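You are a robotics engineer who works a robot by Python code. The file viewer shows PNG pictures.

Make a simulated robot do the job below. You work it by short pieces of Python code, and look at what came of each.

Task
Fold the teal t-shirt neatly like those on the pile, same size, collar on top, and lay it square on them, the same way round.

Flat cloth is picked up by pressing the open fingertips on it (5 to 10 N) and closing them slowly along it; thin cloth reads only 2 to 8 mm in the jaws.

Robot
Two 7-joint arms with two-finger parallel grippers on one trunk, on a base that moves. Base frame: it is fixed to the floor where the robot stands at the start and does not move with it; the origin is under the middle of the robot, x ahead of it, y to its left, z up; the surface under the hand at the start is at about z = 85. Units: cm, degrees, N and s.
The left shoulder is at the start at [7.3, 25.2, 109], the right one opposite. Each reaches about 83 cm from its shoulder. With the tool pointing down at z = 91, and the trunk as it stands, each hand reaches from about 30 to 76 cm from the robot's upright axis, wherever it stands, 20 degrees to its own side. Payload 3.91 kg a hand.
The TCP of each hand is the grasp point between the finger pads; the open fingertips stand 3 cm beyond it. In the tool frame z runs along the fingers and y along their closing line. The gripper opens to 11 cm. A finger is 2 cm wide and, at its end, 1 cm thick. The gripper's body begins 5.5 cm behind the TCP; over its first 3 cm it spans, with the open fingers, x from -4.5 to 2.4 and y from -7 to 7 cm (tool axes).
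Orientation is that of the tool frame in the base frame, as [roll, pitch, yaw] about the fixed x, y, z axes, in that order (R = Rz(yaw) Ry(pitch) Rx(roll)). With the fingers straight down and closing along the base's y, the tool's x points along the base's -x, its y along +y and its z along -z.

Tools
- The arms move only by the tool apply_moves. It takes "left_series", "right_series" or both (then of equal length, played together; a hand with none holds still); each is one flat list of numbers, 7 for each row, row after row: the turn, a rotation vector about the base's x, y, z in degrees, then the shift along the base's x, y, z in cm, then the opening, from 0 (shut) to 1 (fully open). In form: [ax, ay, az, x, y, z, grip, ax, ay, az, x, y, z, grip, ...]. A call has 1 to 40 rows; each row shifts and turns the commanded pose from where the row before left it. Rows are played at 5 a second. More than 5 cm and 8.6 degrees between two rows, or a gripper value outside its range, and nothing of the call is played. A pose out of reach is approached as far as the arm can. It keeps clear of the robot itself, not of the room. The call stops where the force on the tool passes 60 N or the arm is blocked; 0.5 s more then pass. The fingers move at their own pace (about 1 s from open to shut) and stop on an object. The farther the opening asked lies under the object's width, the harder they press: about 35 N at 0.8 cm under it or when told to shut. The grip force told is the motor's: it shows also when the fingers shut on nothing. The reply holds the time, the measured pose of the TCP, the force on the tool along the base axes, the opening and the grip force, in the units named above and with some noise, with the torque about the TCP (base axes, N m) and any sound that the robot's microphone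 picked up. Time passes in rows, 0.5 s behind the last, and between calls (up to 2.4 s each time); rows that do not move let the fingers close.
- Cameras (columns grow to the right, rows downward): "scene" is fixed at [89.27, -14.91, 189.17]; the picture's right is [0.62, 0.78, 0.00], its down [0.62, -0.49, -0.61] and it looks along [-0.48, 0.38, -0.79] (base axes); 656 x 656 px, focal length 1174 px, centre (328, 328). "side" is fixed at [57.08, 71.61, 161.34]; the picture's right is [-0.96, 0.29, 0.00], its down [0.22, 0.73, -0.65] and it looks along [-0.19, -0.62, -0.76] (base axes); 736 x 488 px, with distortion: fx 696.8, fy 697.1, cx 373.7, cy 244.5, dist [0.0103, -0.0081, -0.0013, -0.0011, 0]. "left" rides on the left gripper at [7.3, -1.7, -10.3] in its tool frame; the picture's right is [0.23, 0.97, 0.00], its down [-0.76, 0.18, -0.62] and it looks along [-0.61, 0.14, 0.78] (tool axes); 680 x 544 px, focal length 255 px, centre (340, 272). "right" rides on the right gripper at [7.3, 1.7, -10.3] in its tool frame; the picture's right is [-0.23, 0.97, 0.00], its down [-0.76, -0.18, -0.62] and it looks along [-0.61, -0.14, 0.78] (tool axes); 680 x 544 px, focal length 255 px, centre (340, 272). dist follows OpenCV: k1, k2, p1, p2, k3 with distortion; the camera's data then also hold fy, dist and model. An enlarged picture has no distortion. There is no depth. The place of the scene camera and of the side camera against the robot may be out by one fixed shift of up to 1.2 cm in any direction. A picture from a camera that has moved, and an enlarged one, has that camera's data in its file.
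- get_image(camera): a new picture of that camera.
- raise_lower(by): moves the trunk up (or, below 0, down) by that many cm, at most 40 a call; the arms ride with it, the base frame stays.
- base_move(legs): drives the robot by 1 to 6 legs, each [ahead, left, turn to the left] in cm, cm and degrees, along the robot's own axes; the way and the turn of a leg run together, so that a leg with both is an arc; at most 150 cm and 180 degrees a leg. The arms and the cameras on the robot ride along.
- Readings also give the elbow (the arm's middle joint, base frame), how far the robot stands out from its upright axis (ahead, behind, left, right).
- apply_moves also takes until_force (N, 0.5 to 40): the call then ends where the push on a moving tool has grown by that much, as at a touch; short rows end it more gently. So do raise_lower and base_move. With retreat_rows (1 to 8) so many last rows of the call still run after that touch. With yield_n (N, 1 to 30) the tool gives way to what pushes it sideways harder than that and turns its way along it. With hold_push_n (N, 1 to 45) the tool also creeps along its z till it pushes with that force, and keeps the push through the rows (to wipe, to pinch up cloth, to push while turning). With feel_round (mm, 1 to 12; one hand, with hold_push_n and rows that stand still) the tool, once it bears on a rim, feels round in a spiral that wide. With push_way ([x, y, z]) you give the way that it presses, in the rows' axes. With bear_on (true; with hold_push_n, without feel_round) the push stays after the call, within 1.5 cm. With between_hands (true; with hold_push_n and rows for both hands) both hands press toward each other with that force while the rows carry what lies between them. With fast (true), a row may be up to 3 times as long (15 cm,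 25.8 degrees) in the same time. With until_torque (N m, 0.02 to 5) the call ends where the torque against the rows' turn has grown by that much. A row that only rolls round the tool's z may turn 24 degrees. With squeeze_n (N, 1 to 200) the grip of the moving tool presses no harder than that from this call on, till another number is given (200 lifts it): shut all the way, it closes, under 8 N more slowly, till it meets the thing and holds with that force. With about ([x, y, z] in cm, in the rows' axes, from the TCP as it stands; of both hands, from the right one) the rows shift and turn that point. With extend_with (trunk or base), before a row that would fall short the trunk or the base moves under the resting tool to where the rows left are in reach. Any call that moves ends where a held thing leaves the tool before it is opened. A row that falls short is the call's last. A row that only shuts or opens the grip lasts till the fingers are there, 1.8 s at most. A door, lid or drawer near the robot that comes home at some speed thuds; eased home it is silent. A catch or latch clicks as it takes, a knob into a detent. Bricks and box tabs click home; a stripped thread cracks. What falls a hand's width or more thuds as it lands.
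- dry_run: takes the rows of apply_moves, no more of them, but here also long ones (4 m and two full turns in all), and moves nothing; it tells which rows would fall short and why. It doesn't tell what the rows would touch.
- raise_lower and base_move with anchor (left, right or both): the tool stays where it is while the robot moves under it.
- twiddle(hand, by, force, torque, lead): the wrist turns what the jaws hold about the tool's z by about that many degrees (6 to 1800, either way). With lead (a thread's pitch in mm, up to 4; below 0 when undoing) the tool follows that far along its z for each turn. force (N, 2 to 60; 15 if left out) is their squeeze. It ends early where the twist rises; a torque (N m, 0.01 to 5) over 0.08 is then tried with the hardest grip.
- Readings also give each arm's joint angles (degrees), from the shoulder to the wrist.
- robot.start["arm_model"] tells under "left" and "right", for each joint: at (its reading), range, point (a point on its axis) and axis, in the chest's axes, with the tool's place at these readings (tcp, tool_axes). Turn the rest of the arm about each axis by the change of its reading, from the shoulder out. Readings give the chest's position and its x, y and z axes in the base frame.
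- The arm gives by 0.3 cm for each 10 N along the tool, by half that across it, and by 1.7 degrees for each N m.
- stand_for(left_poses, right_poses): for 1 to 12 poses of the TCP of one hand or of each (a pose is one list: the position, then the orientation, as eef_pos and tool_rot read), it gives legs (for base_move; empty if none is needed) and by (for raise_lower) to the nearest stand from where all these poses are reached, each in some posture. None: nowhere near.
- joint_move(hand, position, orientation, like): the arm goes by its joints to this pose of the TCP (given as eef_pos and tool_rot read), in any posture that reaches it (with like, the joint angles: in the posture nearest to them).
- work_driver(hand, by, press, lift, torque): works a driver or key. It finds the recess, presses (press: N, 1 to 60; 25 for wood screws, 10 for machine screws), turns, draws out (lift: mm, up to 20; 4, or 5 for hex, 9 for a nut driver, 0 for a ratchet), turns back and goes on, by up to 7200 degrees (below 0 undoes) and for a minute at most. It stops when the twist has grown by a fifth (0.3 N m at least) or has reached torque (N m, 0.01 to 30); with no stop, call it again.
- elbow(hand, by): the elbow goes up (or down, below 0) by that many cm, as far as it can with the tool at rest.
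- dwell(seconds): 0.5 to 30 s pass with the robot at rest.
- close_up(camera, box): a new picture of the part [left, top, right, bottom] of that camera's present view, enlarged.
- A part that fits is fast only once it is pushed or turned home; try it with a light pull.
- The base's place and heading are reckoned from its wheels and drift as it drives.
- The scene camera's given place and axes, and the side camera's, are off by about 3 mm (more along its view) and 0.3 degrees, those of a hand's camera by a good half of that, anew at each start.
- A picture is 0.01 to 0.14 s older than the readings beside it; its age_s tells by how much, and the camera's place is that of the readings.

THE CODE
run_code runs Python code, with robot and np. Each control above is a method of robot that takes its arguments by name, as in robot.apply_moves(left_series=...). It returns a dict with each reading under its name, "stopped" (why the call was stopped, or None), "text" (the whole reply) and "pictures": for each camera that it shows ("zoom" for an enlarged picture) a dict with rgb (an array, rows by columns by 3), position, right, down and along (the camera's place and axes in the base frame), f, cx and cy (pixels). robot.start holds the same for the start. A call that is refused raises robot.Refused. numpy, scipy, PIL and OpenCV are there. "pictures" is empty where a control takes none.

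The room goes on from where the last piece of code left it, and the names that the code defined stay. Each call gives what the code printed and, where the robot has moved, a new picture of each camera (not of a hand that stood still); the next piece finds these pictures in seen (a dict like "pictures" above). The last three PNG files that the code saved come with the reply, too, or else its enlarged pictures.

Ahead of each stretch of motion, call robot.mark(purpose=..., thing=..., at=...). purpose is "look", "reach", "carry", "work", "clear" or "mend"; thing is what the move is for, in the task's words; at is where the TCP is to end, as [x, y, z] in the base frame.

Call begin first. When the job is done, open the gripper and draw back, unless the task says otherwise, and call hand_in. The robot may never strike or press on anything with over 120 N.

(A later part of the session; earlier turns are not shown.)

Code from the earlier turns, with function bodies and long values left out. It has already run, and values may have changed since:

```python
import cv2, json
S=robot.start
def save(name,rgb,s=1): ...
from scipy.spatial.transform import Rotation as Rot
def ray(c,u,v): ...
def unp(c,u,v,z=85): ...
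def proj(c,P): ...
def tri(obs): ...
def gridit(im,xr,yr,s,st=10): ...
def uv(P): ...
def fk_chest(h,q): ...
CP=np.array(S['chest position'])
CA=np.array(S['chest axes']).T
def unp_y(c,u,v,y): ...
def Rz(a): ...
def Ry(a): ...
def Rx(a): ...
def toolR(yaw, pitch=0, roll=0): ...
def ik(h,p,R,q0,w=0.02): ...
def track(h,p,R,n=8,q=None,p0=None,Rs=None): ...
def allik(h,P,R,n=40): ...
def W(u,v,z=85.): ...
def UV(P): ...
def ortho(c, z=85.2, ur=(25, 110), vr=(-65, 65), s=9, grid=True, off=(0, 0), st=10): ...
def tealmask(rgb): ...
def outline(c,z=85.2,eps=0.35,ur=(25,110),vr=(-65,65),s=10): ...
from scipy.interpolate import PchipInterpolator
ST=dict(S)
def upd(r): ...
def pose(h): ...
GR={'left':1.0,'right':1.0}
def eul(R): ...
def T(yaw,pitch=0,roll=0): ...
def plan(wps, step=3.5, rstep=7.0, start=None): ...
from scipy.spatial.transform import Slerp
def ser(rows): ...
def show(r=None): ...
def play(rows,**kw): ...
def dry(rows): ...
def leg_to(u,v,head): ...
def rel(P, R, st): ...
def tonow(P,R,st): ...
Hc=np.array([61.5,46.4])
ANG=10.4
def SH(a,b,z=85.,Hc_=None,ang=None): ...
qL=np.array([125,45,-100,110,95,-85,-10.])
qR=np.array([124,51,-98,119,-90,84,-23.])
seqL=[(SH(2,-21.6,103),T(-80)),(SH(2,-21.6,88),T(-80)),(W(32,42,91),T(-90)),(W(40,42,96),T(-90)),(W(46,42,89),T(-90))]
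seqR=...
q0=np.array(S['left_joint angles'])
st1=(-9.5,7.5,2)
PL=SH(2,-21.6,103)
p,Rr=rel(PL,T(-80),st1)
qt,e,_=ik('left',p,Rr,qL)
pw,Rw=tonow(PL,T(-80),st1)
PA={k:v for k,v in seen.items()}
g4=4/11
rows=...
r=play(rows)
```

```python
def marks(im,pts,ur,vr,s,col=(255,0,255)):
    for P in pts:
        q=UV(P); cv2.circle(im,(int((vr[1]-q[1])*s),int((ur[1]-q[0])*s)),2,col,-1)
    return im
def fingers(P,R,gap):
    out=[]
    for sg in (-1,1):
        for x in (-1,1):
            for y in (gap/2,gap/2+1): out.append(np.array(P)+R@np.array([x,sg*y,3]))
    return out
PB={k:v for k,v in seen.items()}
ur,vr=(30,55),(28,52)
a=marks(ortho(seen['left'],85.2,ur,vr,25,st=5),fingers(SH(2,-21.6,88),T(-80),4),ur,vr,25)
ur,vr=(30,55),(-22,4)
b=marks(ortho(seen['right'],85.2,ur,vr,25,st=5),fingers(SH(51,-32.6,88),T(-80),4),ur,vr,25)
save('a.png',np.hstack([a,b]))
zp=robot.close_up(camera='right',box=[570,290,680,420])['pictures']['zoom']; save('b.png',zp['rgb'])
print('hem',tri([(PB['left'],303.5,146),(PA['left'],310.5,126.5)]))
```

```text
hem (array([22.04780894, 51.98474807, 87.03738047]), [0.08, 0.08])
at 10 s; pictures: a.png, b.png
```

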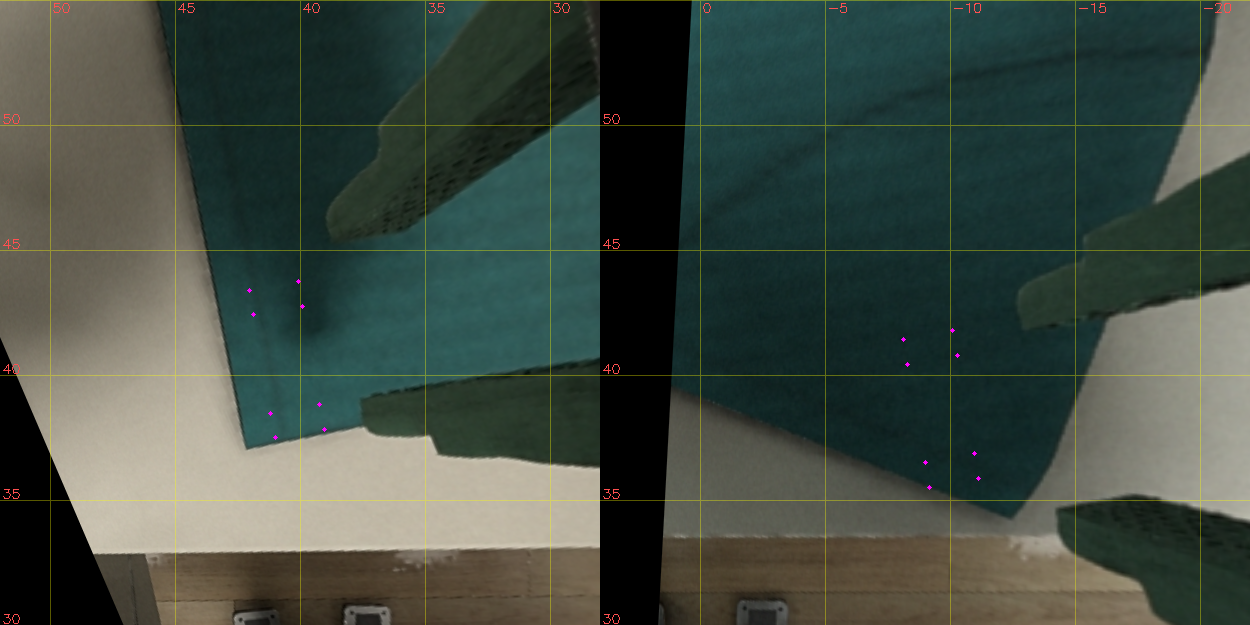

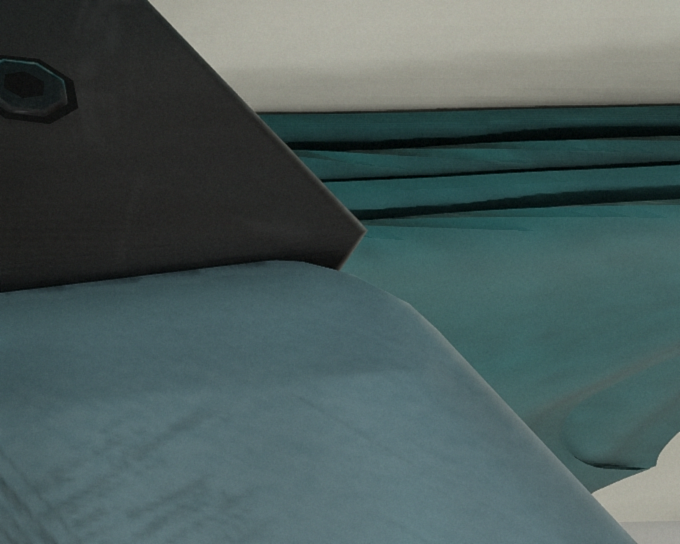

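```python
def still(n,g,hs=('left','right')): 
    return {h:np.array([[0,0,0,0,0,0,g if np.isscalar(g) else g[h]]]*n,float) for h in hs}
rows=plan({'left':[(SH(2,-21.5,89.5),T(-80),g4)],'right':[(SH(51,-32.4,89.5),T(-80),g4)]},step=3)
r=play(rows); show(r)
r=play(still(5,g4),hold_push_n=7); show(r); print(r['text'][:600])
```

```text
left uvz [40.69 40.61 89.52] rot [-180.0, 0.1, 118.1] F [0.0, -0.1, 0.3] gap 4.01 gf 0.0 q [125.  57. -97. 104.  92. -86. -35.] elbow [ 17.  60. 110.]
right uvz [38.84 -9.61 89.48] rot [179.6, 0.3, 118.1] F [-0.5, 0.0, 0.4] gap 3.98 gf 0.0 q [126.  44. -97. 113. -88.  85. -29.] elbow [ 26. -38. 111.]
t 11.5 base uv [-9.   7.5] head 2.4 chest [-5.75, 6.2, 109.96] [57.0, 30.0, 58.0, 53.0]
left uvz [40.68 40.58 88.73] rot [179.7, 0.1, 118.1] F [-1.1, 0.3, 6.8] gap 3.98 gf 0.0 q [124.  57. -97. 104.  91. -86. -35.] elbow [ 17.  60. 110.]
right uvz [38.83 -9.62 88.2 ] rot [179.6, 0.2, 118.2] F [-0.6, 0.1, 0.9] gap 3.98 gf 0.0 q [124.  44. -98. 113. -90.  84. -29.] elbow [ 26. -37. 110.]
t 12.9 base uv [-9.   7.5] head 2.4 chest [-5.8, 6.17, 109.96] [57.0, 31.0, 58.0, 53.0]
t: 12.9
left_eef_pos: [26.15, 51.16, 88.73]
left_tool_rot: [179.7, 0.1, 118.1]
left_wrist_force: [-1.1, 0.3, 6.8]
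left_mean force: [-0.39, 0.21, 3.46]
left_moment: [0.04, -0.05, 0.01]
left_finger_gap: 3.98
left_grasp_force: 0.0
left_joint angles: [124.4, 56.8, -97.2, 104.0, 90.9, -85.5, -35.2]
left_elbow: [-2.62, 62.19, 110.0]
right_eef_pos: [39.9, 2.85, 88.2]
right_tool_rot: [179.6, 0.2, 118.2]
right_wrist_force: [-0.6, 0.1, 0.9]
right_mean force: [-0.06, 0.07, 0.26]
right_moment: [-0.01, -0.01, -0.01]
right_finger_gap: 3.98
right_grasp_force: 0.0
right_joint angles: [124.5, 44.3, -98.0, 113.
at 13 s; pictures: scene, right, left, side
```

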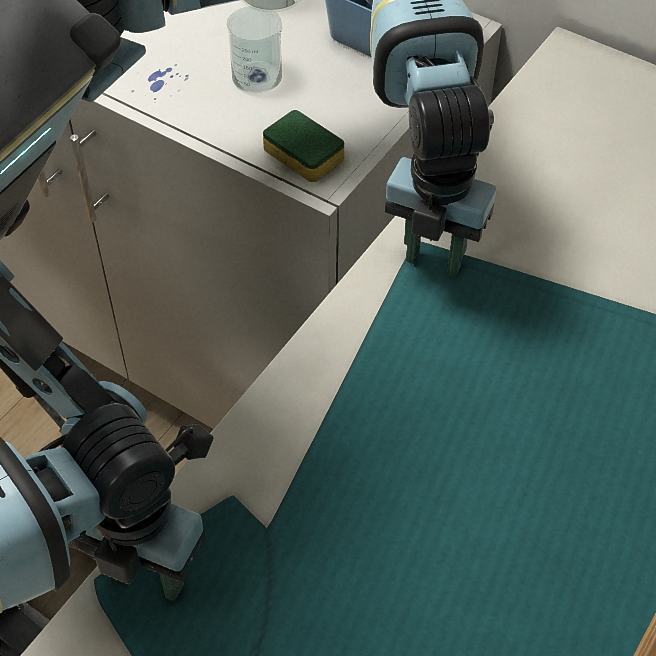

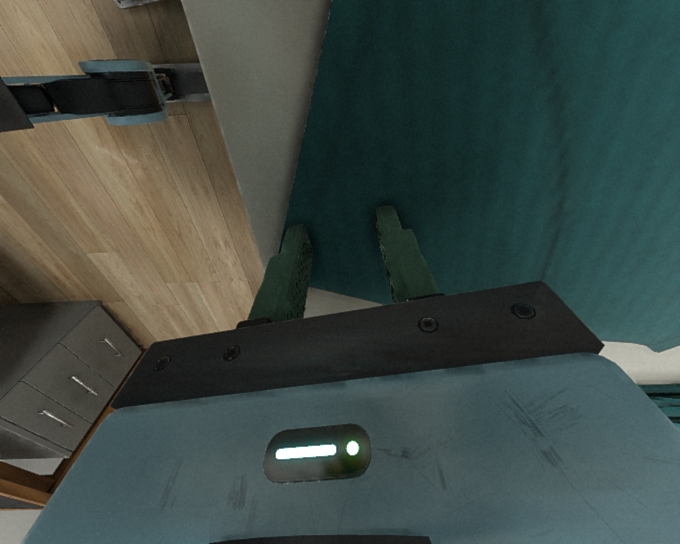

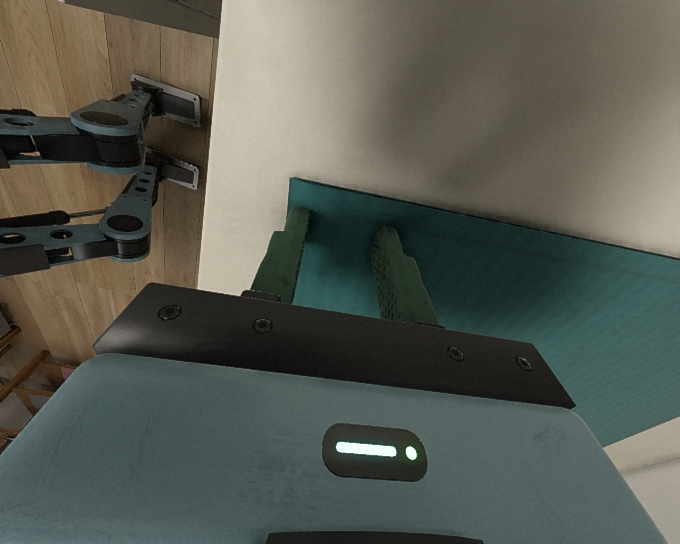

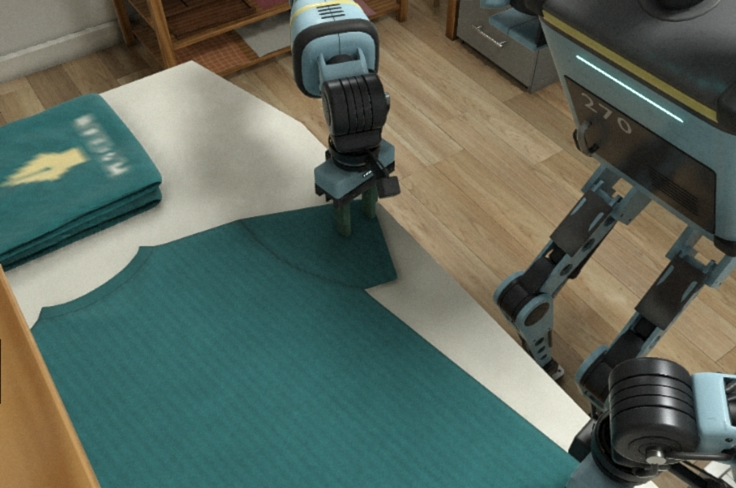

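```python
r=play(still(4,g4),hold_push_n=7); show(r)
def closing(g0,n=9,hs=('left','right'),shift=None):
    out={}
    for h in hs:
        g=np.r_[np.linspace(g0,0,n+1)[1:],0,0]
        rows=np.zeros((len(g),7)); rows[:,6]=g
        if shift is not None: rows[:n,3:6]=np.array(shift[h])/n
        out[h]=rows
    return out
if min(ST['left_wrist_force'][2],ST['right_wrist_force'][2])>4.5:
    r=play(closing(g4),hold_push_n=7); show(r)
    robot.close_up(camera='left',box=[240,140,440,300]); robot.close_up(camera='right',box=[240,150,440,310])
```

```text
left uvz [40.67 40.58 88.73] rot [179.7, 0.1, 118.1] F [-0.3, 0.2, 6.5] gap 4.01 gf 0.0 q [124.  57. -97. 104.  91. -86. -35.] elbow [ 17.  60. 110.]
right uvz [38.82 -9.61 88.13] rot [179.6, 0.2, 118.1] F [0.4, 0.2, 6.7] gap 3.98 gf 0.1 q [124.  44. -98. 113. -90.  84. -29.] elbow [ 26. -37. 110.]
t 14.0 base uv [-9.   7.5] head 2.4 chest [-5.83, 6.16, 109.97] [57.0, 31.0, 58.0, 53.0]
left uvz [40.69 40.53 88.76] rot [179.7, -0.3, 118.2] F [-1.1, 0.7, 8.5] gap 0.37 gf 34.8 q [124.  56. -97. 104.  91. -86. -35.] elbow [ 17.  60. 110.]
right uvz [38.81 -9.56 88.12] rot [179.8, 0.1, 118.0] F [0.4, 0.0, 7.0] gap 0.48 gf 5.8 q [124.  44. -98. 113. -90.  84. -29.] elbow [ 26. -37. 110.]
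t 22.8 base uv [-9.   7.5] head 2.4 chest [-5.84, 6.16, 109.97] [57.0, 31.0, 58.0, 53.0]
at 23 s; pictures: scene, right, left, side, 049_zoom.png, 050_zoom.png
```

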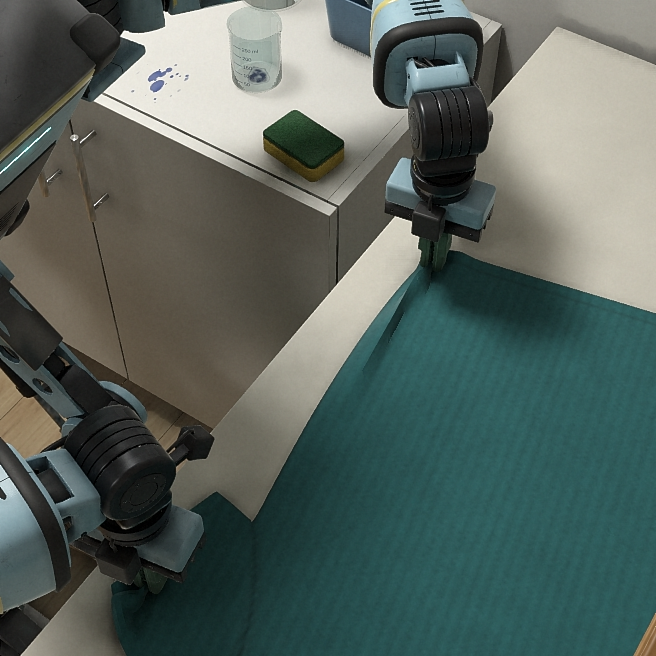

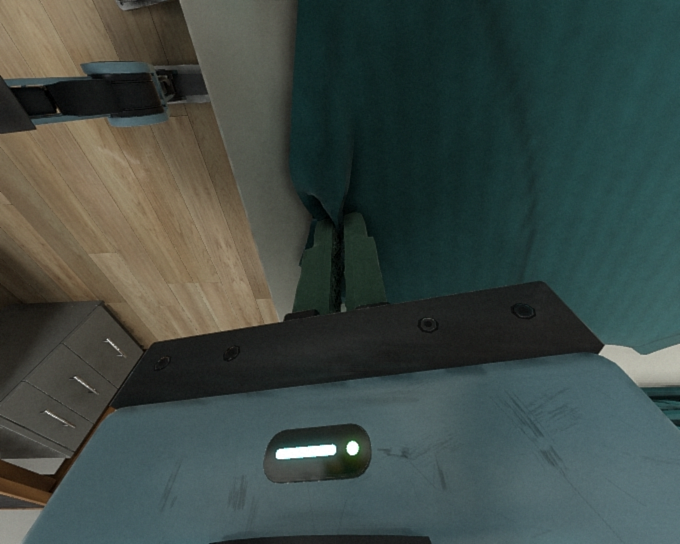

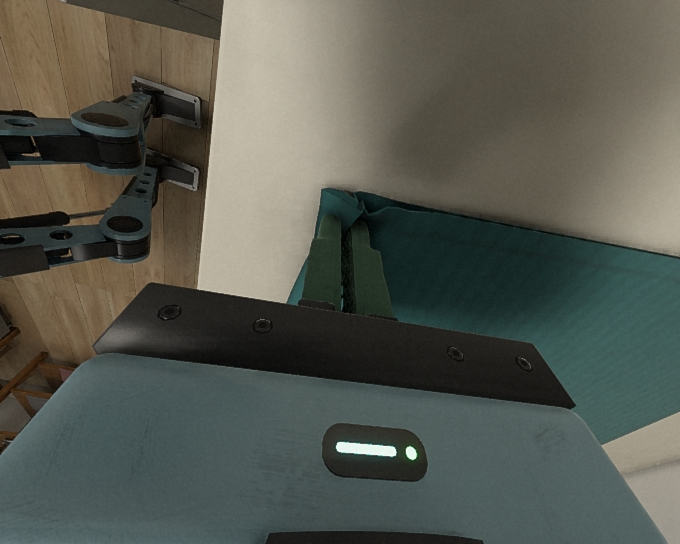

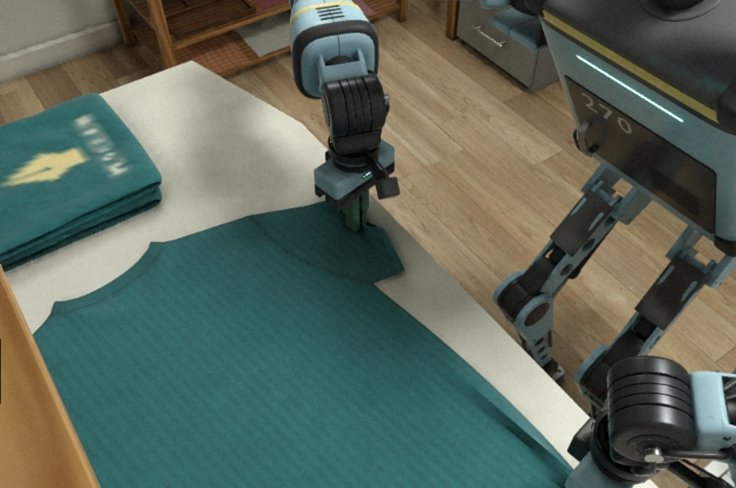

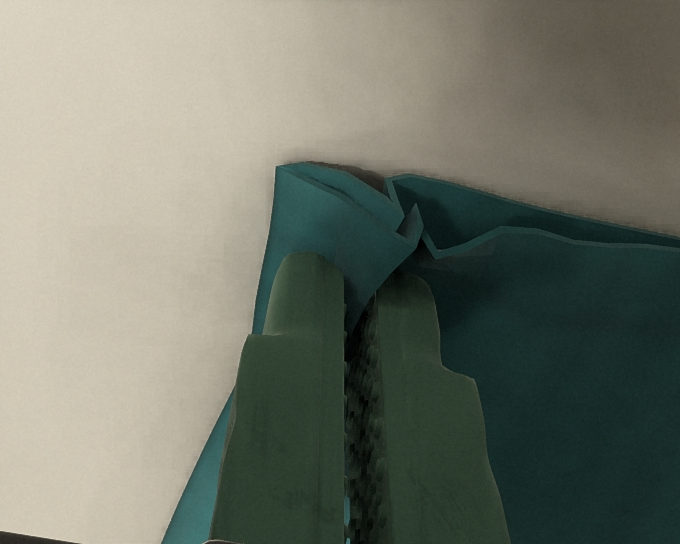

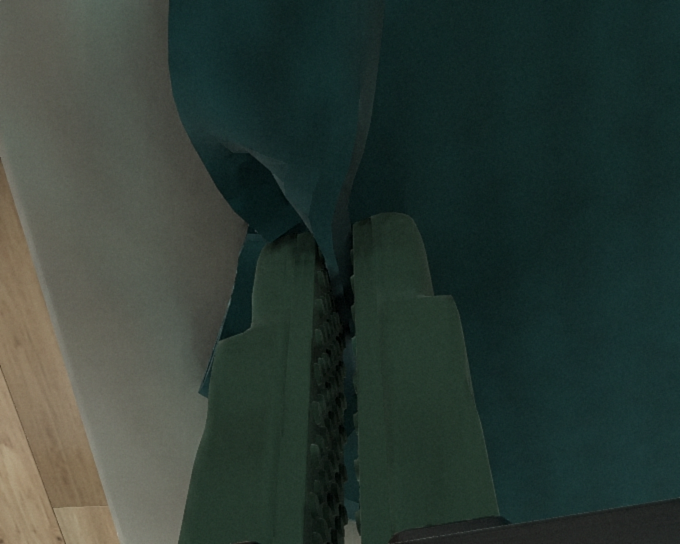

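```python
robot.mark(purpose='work',thing='teal t-shirt: draw it near and fold the near side in',at=[float(x) for x in W(57,-5.5,89)])
r=play(still(1,0)); print(ST['left_finger_gap'],ST['right_finger_gap'],ST['left_grasp_force'],ST['right_grasp_force'])
pl,pr=UV(ST['left_eef_pos']),UV(ST['right_eef_pos'])
rows=plan({'left':[(W(pl[0]-1,pl[1]+0.4,90.5),T(-81),0),(W(33.6,43.4,91.5),T(-90),0)],
           'right':[(W(pr[0]-2,pr[1]+0.5,90.3),T(-81),0),(W(23.0,-5.6,91.5),T(-90),0)]},step=1.8)
print(len(rows['left']),dry(rows))
r=play(rows); show(r)
```

```text
0.37 0.48 35.1 6.0
10 every row is in reach
left uvz [33.58 43.43 91.15] rot [-179.7, 0.4, 107.6] F [0.0, 0.1, -0.3] gap 0.37 gf 34.7 q [127.  70. -96. 118.  93. -89. -44.] elbow [ 10.  64. 110.]
right uvz [23.06 -5.64 91.09] rot [-179.9, 0.2, 108.0] F [0.9, 0.4, 0.1] gap 0.44 gf 5.7 q [128.  42. -95. 142. -86.  86.  12.] elbow [ 27. -36. 112.]
t 25.6 base uv [-9.   7.5] head 2.4 chest [-5.75, 6.21, 109.95] [50.0, 30.0, 62.0, 51.0]
at 26 s; pictures: scene, right, left, side
```

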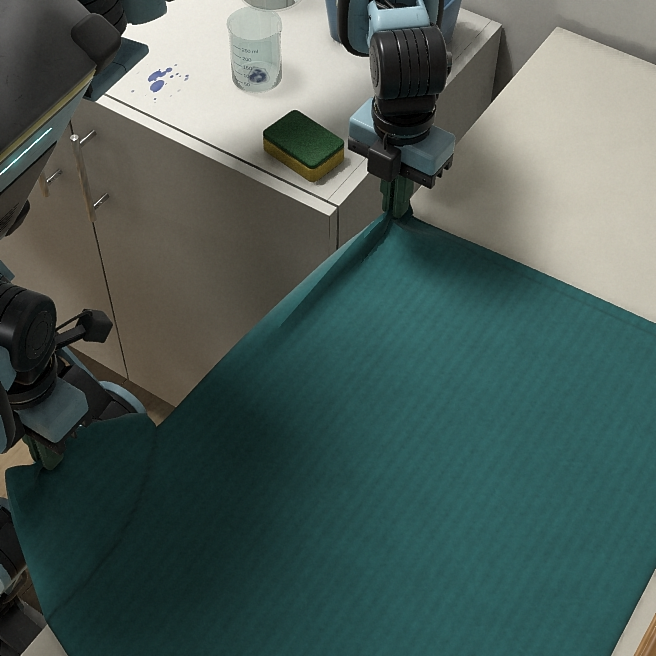

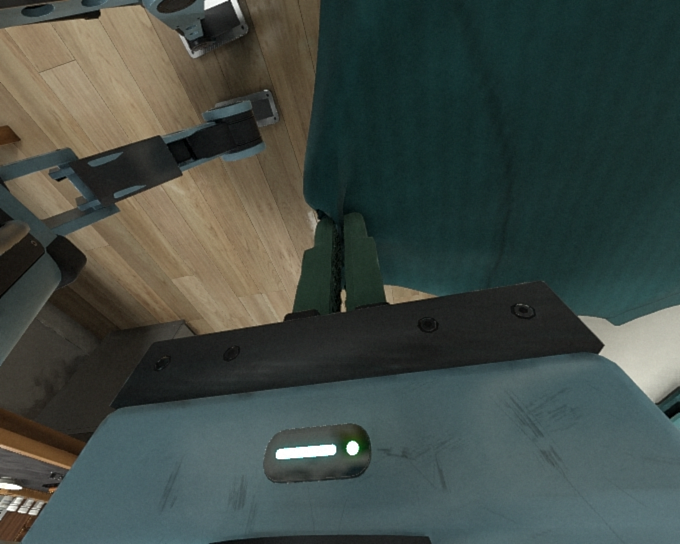

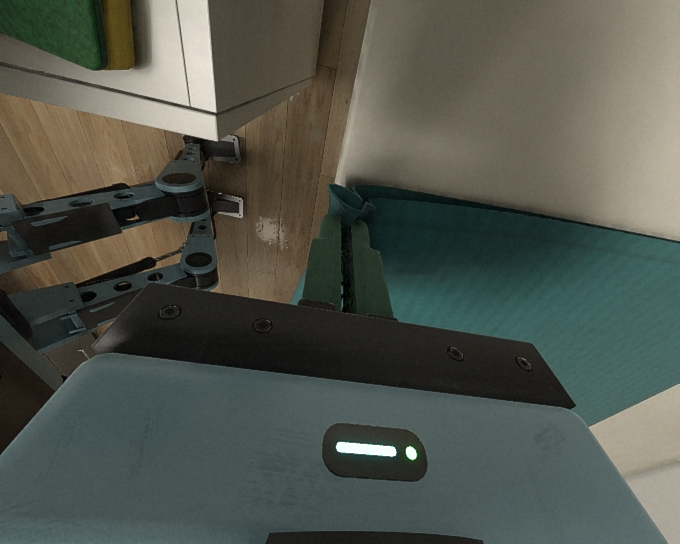

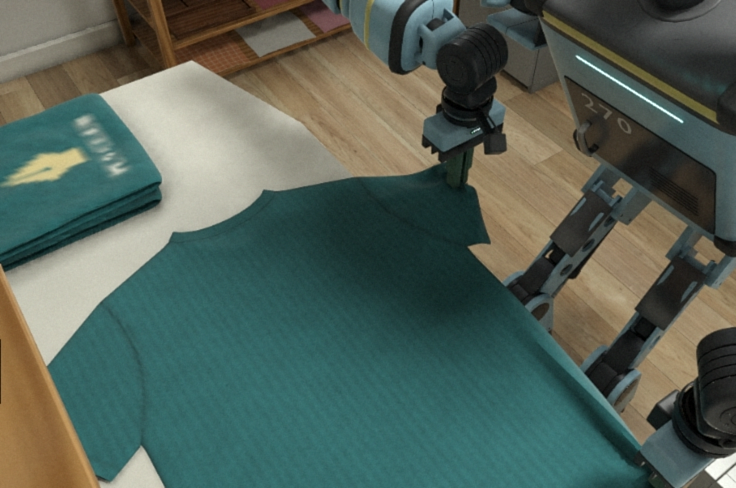

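```python
PC={k:v for k,v in seen.items()}
for k in ('scene','side','left'):
    print(k,outline(PC[k],z=85.4,ur=(34,100))[0].tolist())
save('a.png',ortho(PC['side'],85.4,(20,95),(-60,55),10))
save('b.png',ortho(PC['scene'],85.4,(20,95),(-30,60),10))
print('left cam far corner',np.round(UV(unp(PC['left'],680,240,85.4)),1))
print('right cam neck',np.round(UV(unp(PC['right'],617,325,85.4)),1))
```

```text
scene [[66.6, 45.3], [42.3, 44.4], [42.2, 44.0], [41.7, 44.3], [41.2, 43.8], [40.7, 44.2], [40.1, 43.6], [39.4, 43.9], [39.3, 43.2], [37.4, 42.3], [34.1, 42.4], [34.1, -18.8], [37.7, -19.9], [78.7, 7.3], [78.6, 18.1]]
side [[83.8, -9.9], [83.9, 7.1], [83.1, 8.4], [78.6, 6.4], [77.9, 13.1], [34.1, 43.3], [34.1, -16.0], [45.5, -20.3], [46.8, -21.6], [50.2, -19.9], [53.2, -19.4], [58.6, -19.8], [62.0, -21.4], [64.3, -19.5], [75.4, -15.3]]
left [[61.9, 37.8], [60.8, 39.2], [61.5, 40.0], [60.4, 41.8], [61.1, 42.5], [61.0, 44.2], [60.3, 44.3], [59.9, 43.1], [60.1, 44.4], [56.2, 44.7], [58.6, 45.1], [58.8, 45.6], [59.4, 45.3], [58.6, 46.1], [37.0, 45.5], [34.3, 45.1], [34.8, 44.3], [34.1, 44.6], [34.1, 42.6], [34.9, 43.0], [35.0, 44.4], [35.9, 44.0], [35.4, 42.9], [36.4, 41.1], [37.2, 40.9], [38.7, 39.1], [38.3, 38.7], [40.6, 34.5], [41.6, 33.7], [56.4, 33.7], [56.2, 35.3], [56.9, 33.2], [57.8, 33.5], [57.5, 34.5], [58.3, 33.3], [58.0, 32.9], [58.6, 32.6], [58.5, 33.2], [59.5, 33.4], [58.6, 33.9], [59.6, 33.8], [59.1, 34.7], [60.0, 34.6], [58.7, 36.4], [59.9, 35.7], [59.3, 36.8], [59.8, 37.5], [59.5, 38.0], [60.1, 38.4], [60.6, 37.7]]
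left cam far corner [58.  46.6 85.4]
right cam neck [ 46.4 -23.2  85.4]
at 26 s; pictures: a.png, b.png
```

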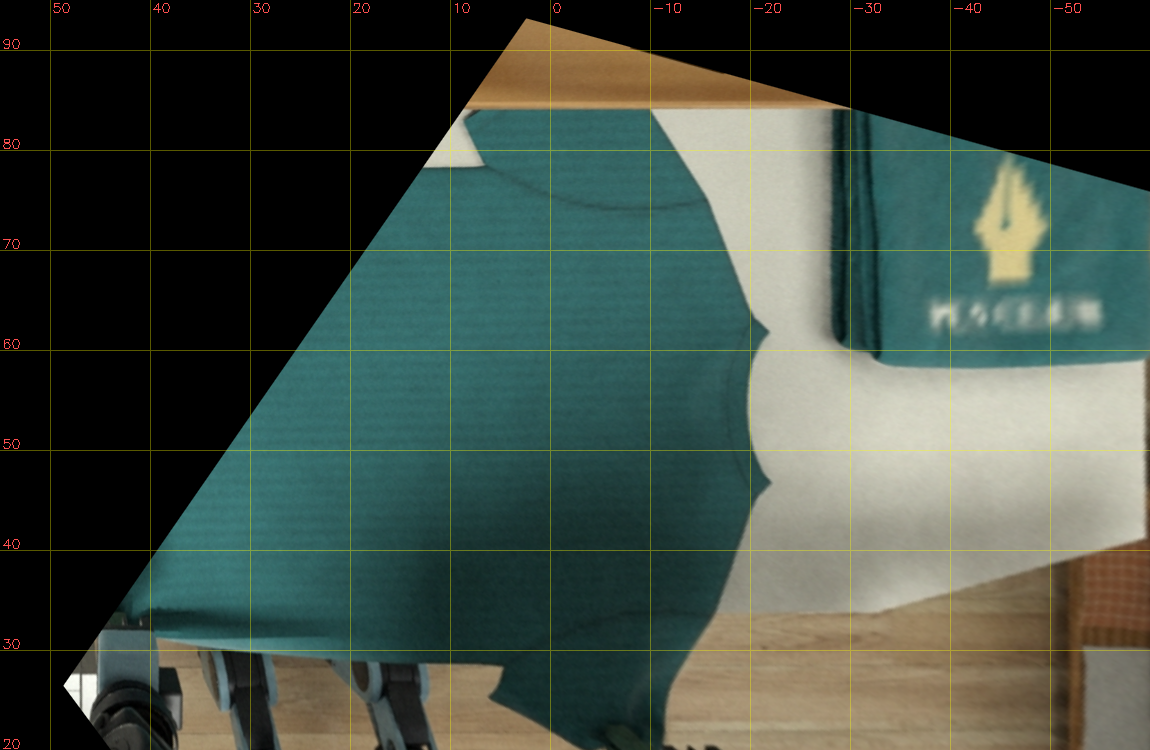

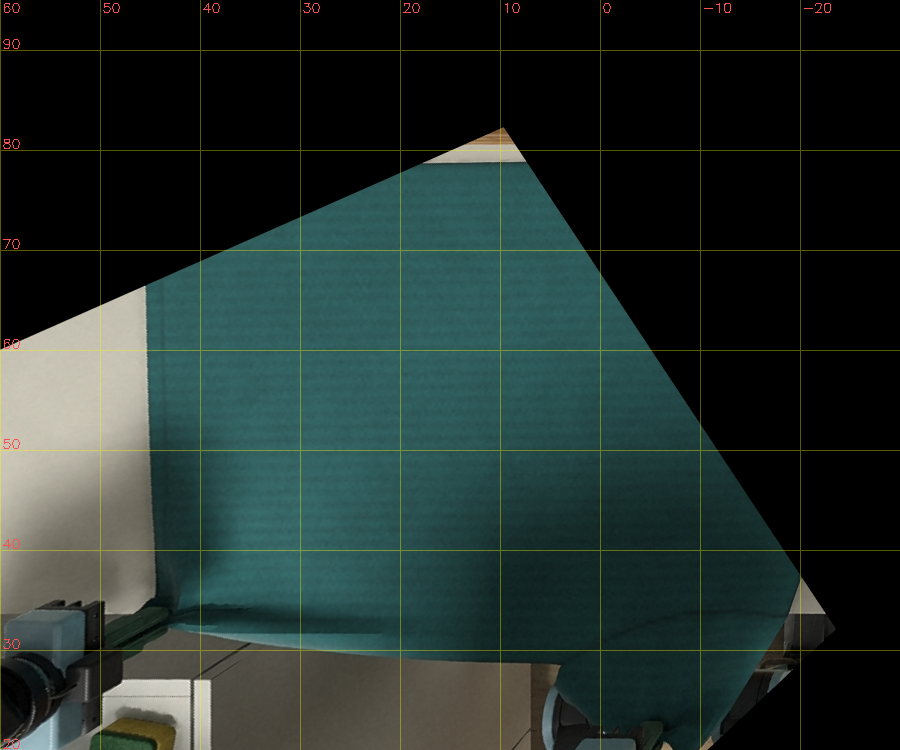

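```python
ZL,ZR=88.5,87.9   # TCP heights at which the tips would touch the bare table
def arc(uf,r,v,z0,angs,k=0.9,sg=1,zend=1.0):
    return [W(uf-sg*r*np.cos(np.radians(a)),v,z0+max(zend,0.3+k*r*np.sin(np.radians(a)))) for a in angs]
angs=[35,60,90,120,145,162]
aL=arc(39.7,6.4,43.45,ZL,angs); aR=arc(41.0,17.6,-5.55,ZR,angs)
aL[0]=W(34.6,43.45,92.3); aL[-1]=W(45.4,43.5,90.3); aR[-1]=W(57.4,-5.4,91.2)
rows=plan({'left':[(p,T(-90),0) for p in aL],'right':[(p,T(-90),0) for p in aR]},step=2.8)
print(len(rows['left']),dry(rows))
r=play(rows); show(r)
PD={k:v for k,v in seen.items()}
```

```text
17 every row is in reach
left uvz [45.41 43.6  90.29] rot [179.9, -0.3, 108.0] F [0.0, 0.1, 0.3] gap 0.37 gf 34.9 q [124.  53. -95.  90.  92. -88. -55.] elbow [ 18.  59. 110.]
right uvz [57.32 -5.39 91.23] rot [179.8, 0.3, 108.1] F [-0.3, 0.2, 0.2] gap 0.44 gf 5.3 q [123.  17. -93.  56. -87.  89. -49.] elbow [ 32. -23. 110.]
t 30.0 base uv [-9.   7.5] head 2.4 chest [-5.79, 6.2, 110.06] [71.0, 30.0, 57.0, 39.0]
at 30 s; pictures: scene, right, left, side
```

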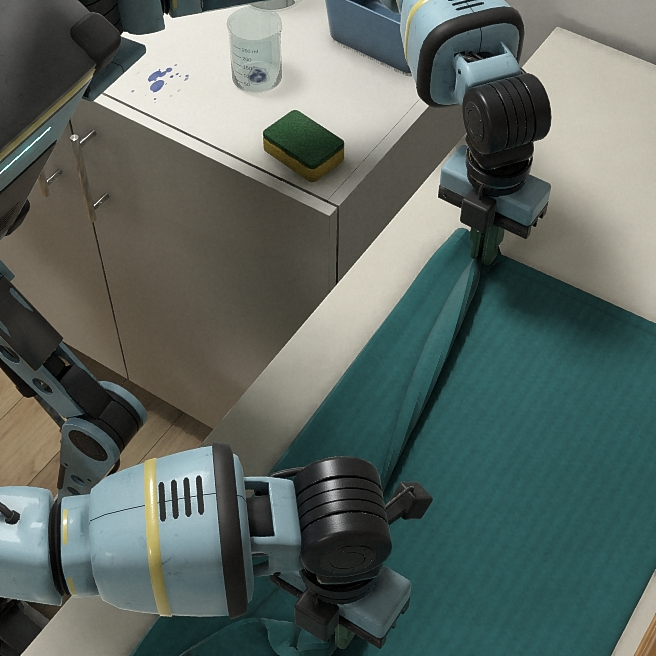

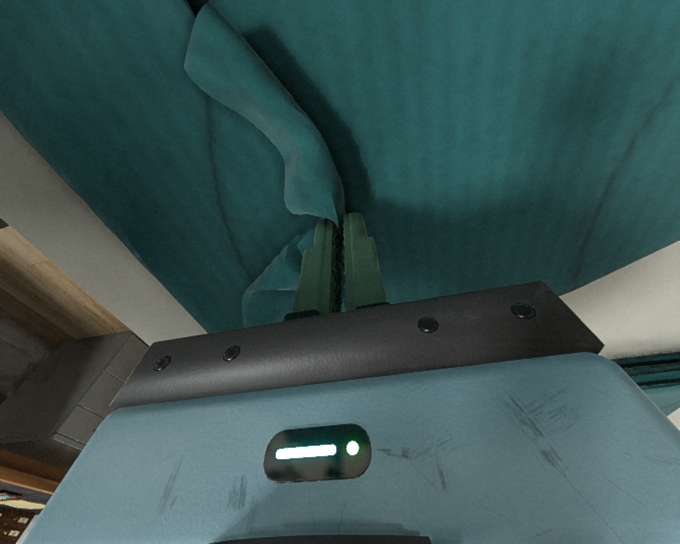

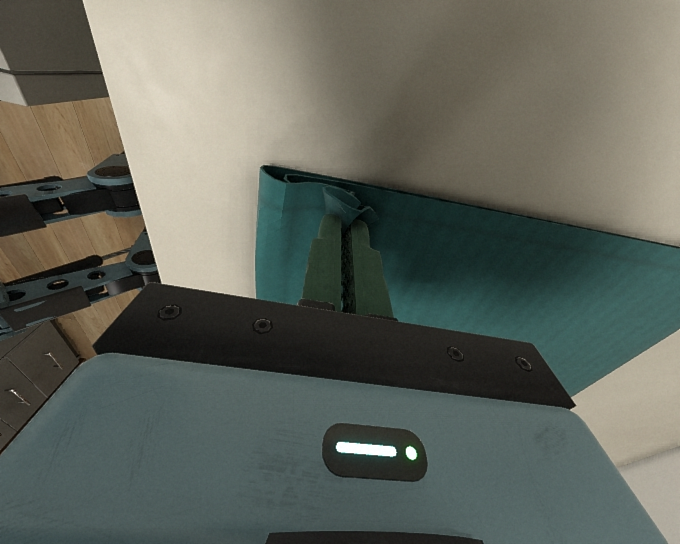

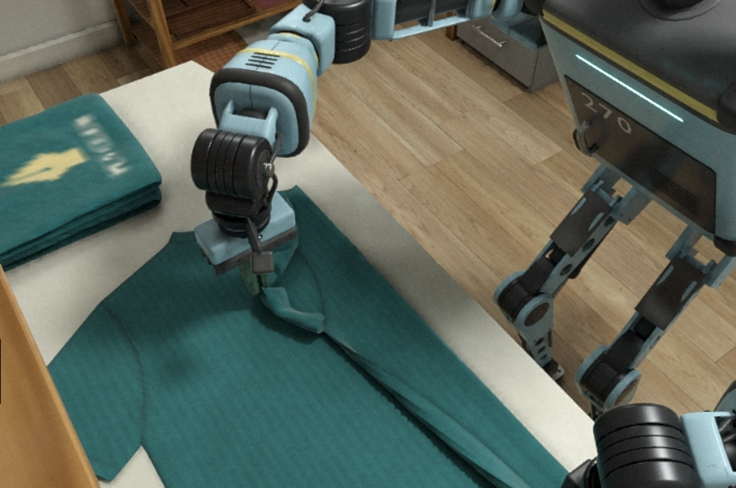

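```python
def edge_u(c,vs,z=85.6,u0=34,u1=50,sg=1):
    out=[]
    for v in vs:
        us=np.arange(u0,u1,0.05*sg); p=proj(c,np.array([W(u,v,z) for u in us]))
        H,Wd=c['rgb'].shape[:2]; ok=(p[:,0]>0)&(p[:,0]<Wd-1)&(p[:,1]>0)&(p[:,1]<H-1)
        if not ok.any(): out.append(None); continue
        col=cv2.remap(np.ascontiguousarray(c['rgb']).astype(np.uint8),(p[:,0]-.5).astype(np.float32)[None],(p[:,1]-.5).astype(np.float32)[None],cv2.INTER_LINEAR)
        m=tealmask(col)[0]&ok; m=np.convolve(m,np.ones(8),'valid')>=8
        out.append(round(float(us[np.argmax(m)]),1) if m.any() else None)
    return dict(zip(vs,out))
vs=[44,40,30,20,10,0,-10,-17]
for k in ('scene','side','left','right'): print(k,edge_u(PD[k],vs))
print('far',edge_u(PD['scene'],[16,12,9],85.3,80,70,-1))
save('a.png',ortho(PD['side'],85.6,(28,90),(-35,50),12))
save('b.png',ortho(PD['scene'],85.6,(28,90),(-25,55),12))
z=robot.close_up(camera='left',box=[230,130,430,290])['pictures']['zoom']; save('c.png',z['rgb'])
```

```text
scene {44: 34.5, 40: 34.0, 30: 34.0, 20: 34.0, 10: 34.0, 0: 34.0, -10: 34.0, -17: 34.0}
side {44: None, 40: 34.0, 30: 34.0, 20: 34.0, 10: 34.0, 0: 34.0, -10: 34.0, -17: 36.9}
left {44: 34.0, 40: 37.7, 30: None, 20: None, 10: None, 0: None, -10: None, -17: None}
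right {44: None, 40: None, 30: None, 20: None, 10: None, 0: 34.0, -10: 34.0, -17: 39.3}
far {16: 78.7, 12: 78.7, 9: 78.7}
at 30 s; pictures: a.png, b.png, c.png
```

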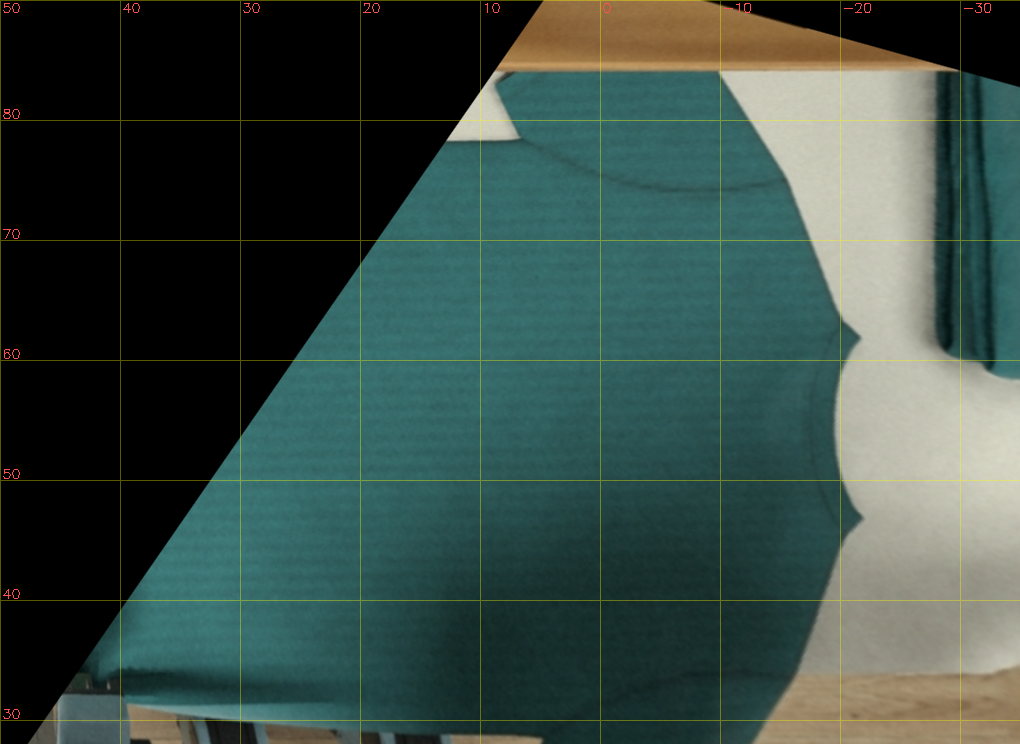

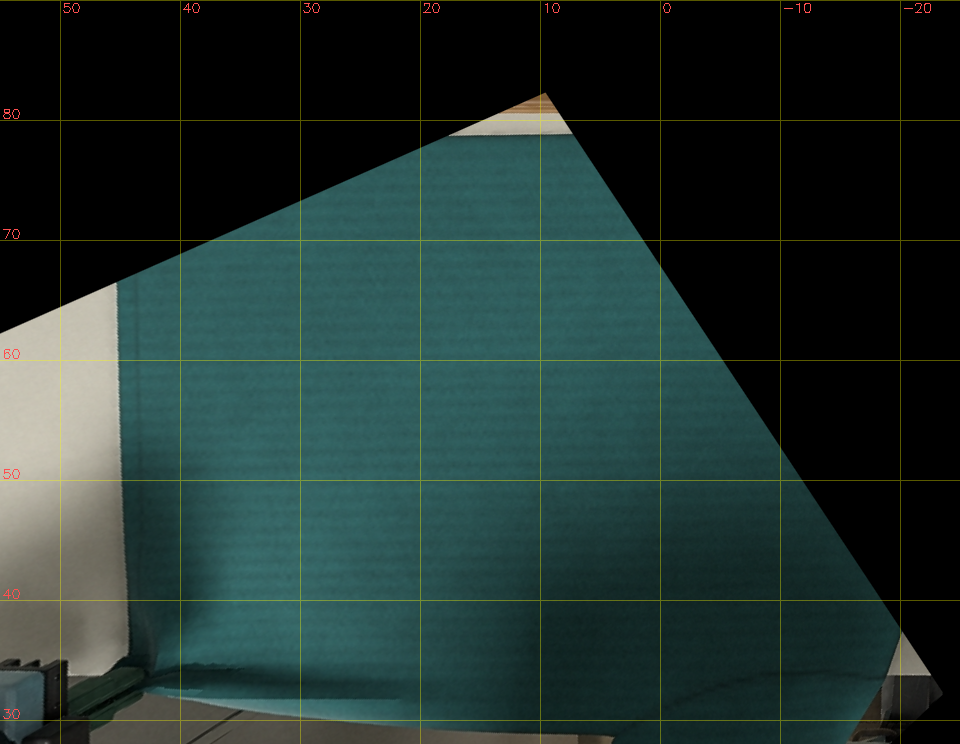

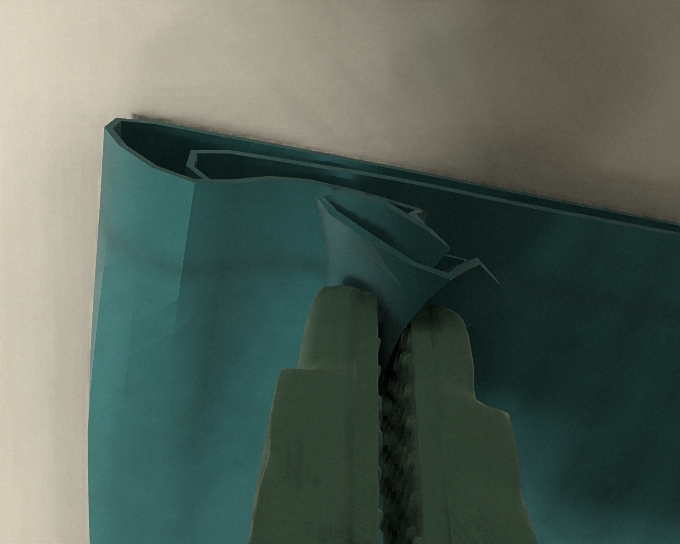

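```python
PD={k:v for k,v in seen.items()}
for k in ('scene','side','left','right'): print(k,edge_u(PD[k],vs))
print('far',edge_u(PD['scene'],[16,12,9],85.3,80,70,-1))
save('a.png',ortho(PD['side'],85.6,(28,90),(-35,50),12))
save('b.png',ortho(PD['scene'],85.6,(28,90),(-25,55),12))
z=robot.close_up(camera='scene',box=[400,190,540,330])['pictures']['zoom']; save('c.png',z['rgb'])
```

```text
scene {44: 41.1, 40: 40.8, 30: 41.1, 20: 41.4, 10: 41.7, 0: None, -10: 45.9, -17: None}
side {44: None, 40: None, 30: 40.9, 20: 41.3, 10: 41.5, 0: 41.8, -10: 42.0, -17: 42.3}
left {44: 40.5, 40: 40.3, 30: None, 20: None, 10: None, 0: None, -10: None, -17: None}
right {44: None, 40: None, 30: None, 20: None, 10: None, 0: 41.4, -10: 41.6, -17: None}
far {16: 78.6, 12: 78.7, 9: 78.7}
at 30 s; pictures: a.png, b.png, c.png
```

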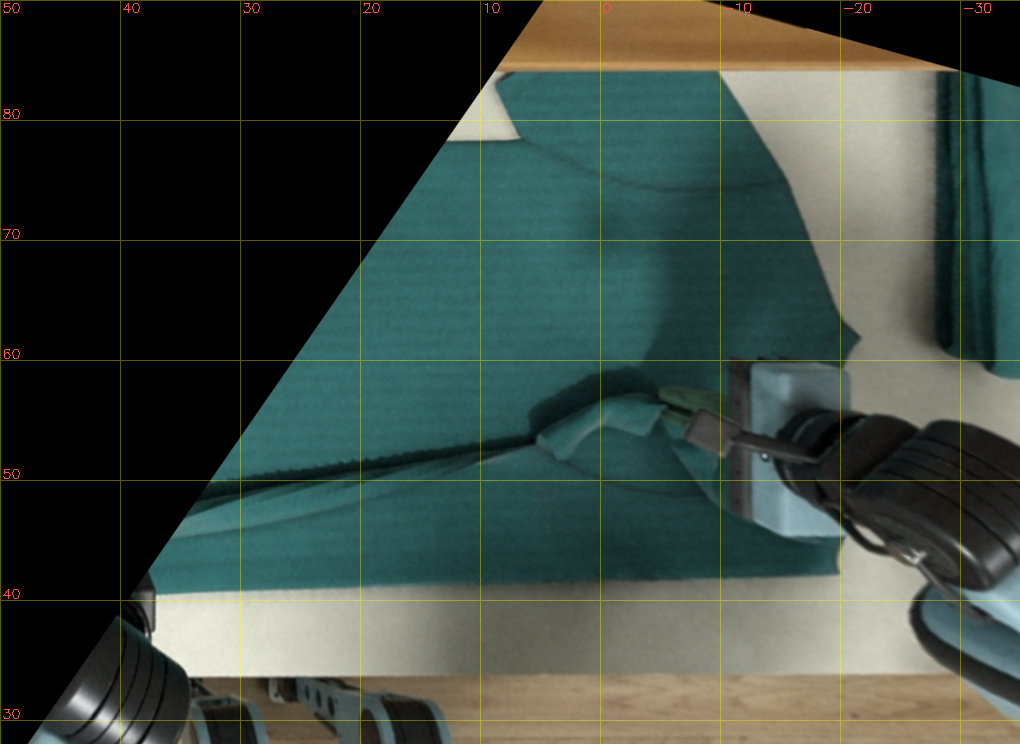

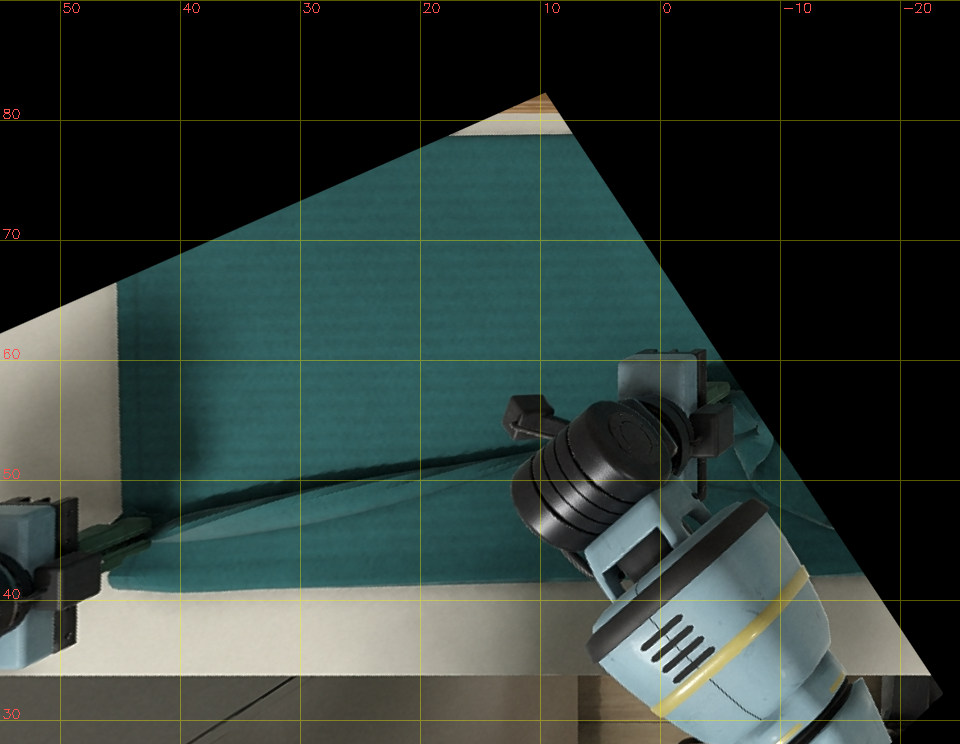

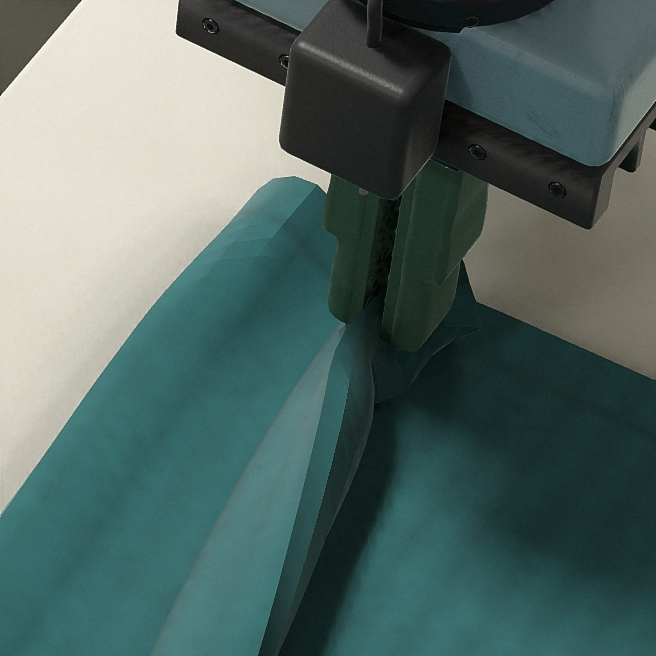

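```python
rows=plan({'left':[(W(45.3,43.55,89.6),T(-90),0)],'right':[(W(57.2,-5.4,89.2),T(-90),0)]},step=1.2)
for h in rows: rows[h]=np.vstack([rows[h],[0,0,0,0,0,0,0.3]])
r=play(rows); show(r)
robot.close_up(camera='left',box=[230,130,430,290]); robot.close_up(camera='right',box=[190,60,490,320])
```

```text
left uvz [45.35 43.53 89.58] rot [-179.6, 0.0, 108.0] F [0.0, -0.1, 0.4] gap 3.26 gf 0.0 q [123.  53. -95.  90.  92. -88. -55.] elbow [ 19.  59. 110.]
right uvz [57.24 -5.38 89.15] rot [-179.9, -0.2, 107.6] F [0.3, 0.2, 0.3] gap 3.37 gf 0.0 q [121.  18. -93.  56. -88.  88. -49.] elbow [ 32. -23. 109.]
t 31.5 base uv [-9.   7.5] head 2.4 chest [-5.78, 6.2, 110.06] [71.0, 30.0, 57.0, 39.0]
at 32 s; pictures: scene, right, left, side, 062_zoom.png, 063_zoom.png
```

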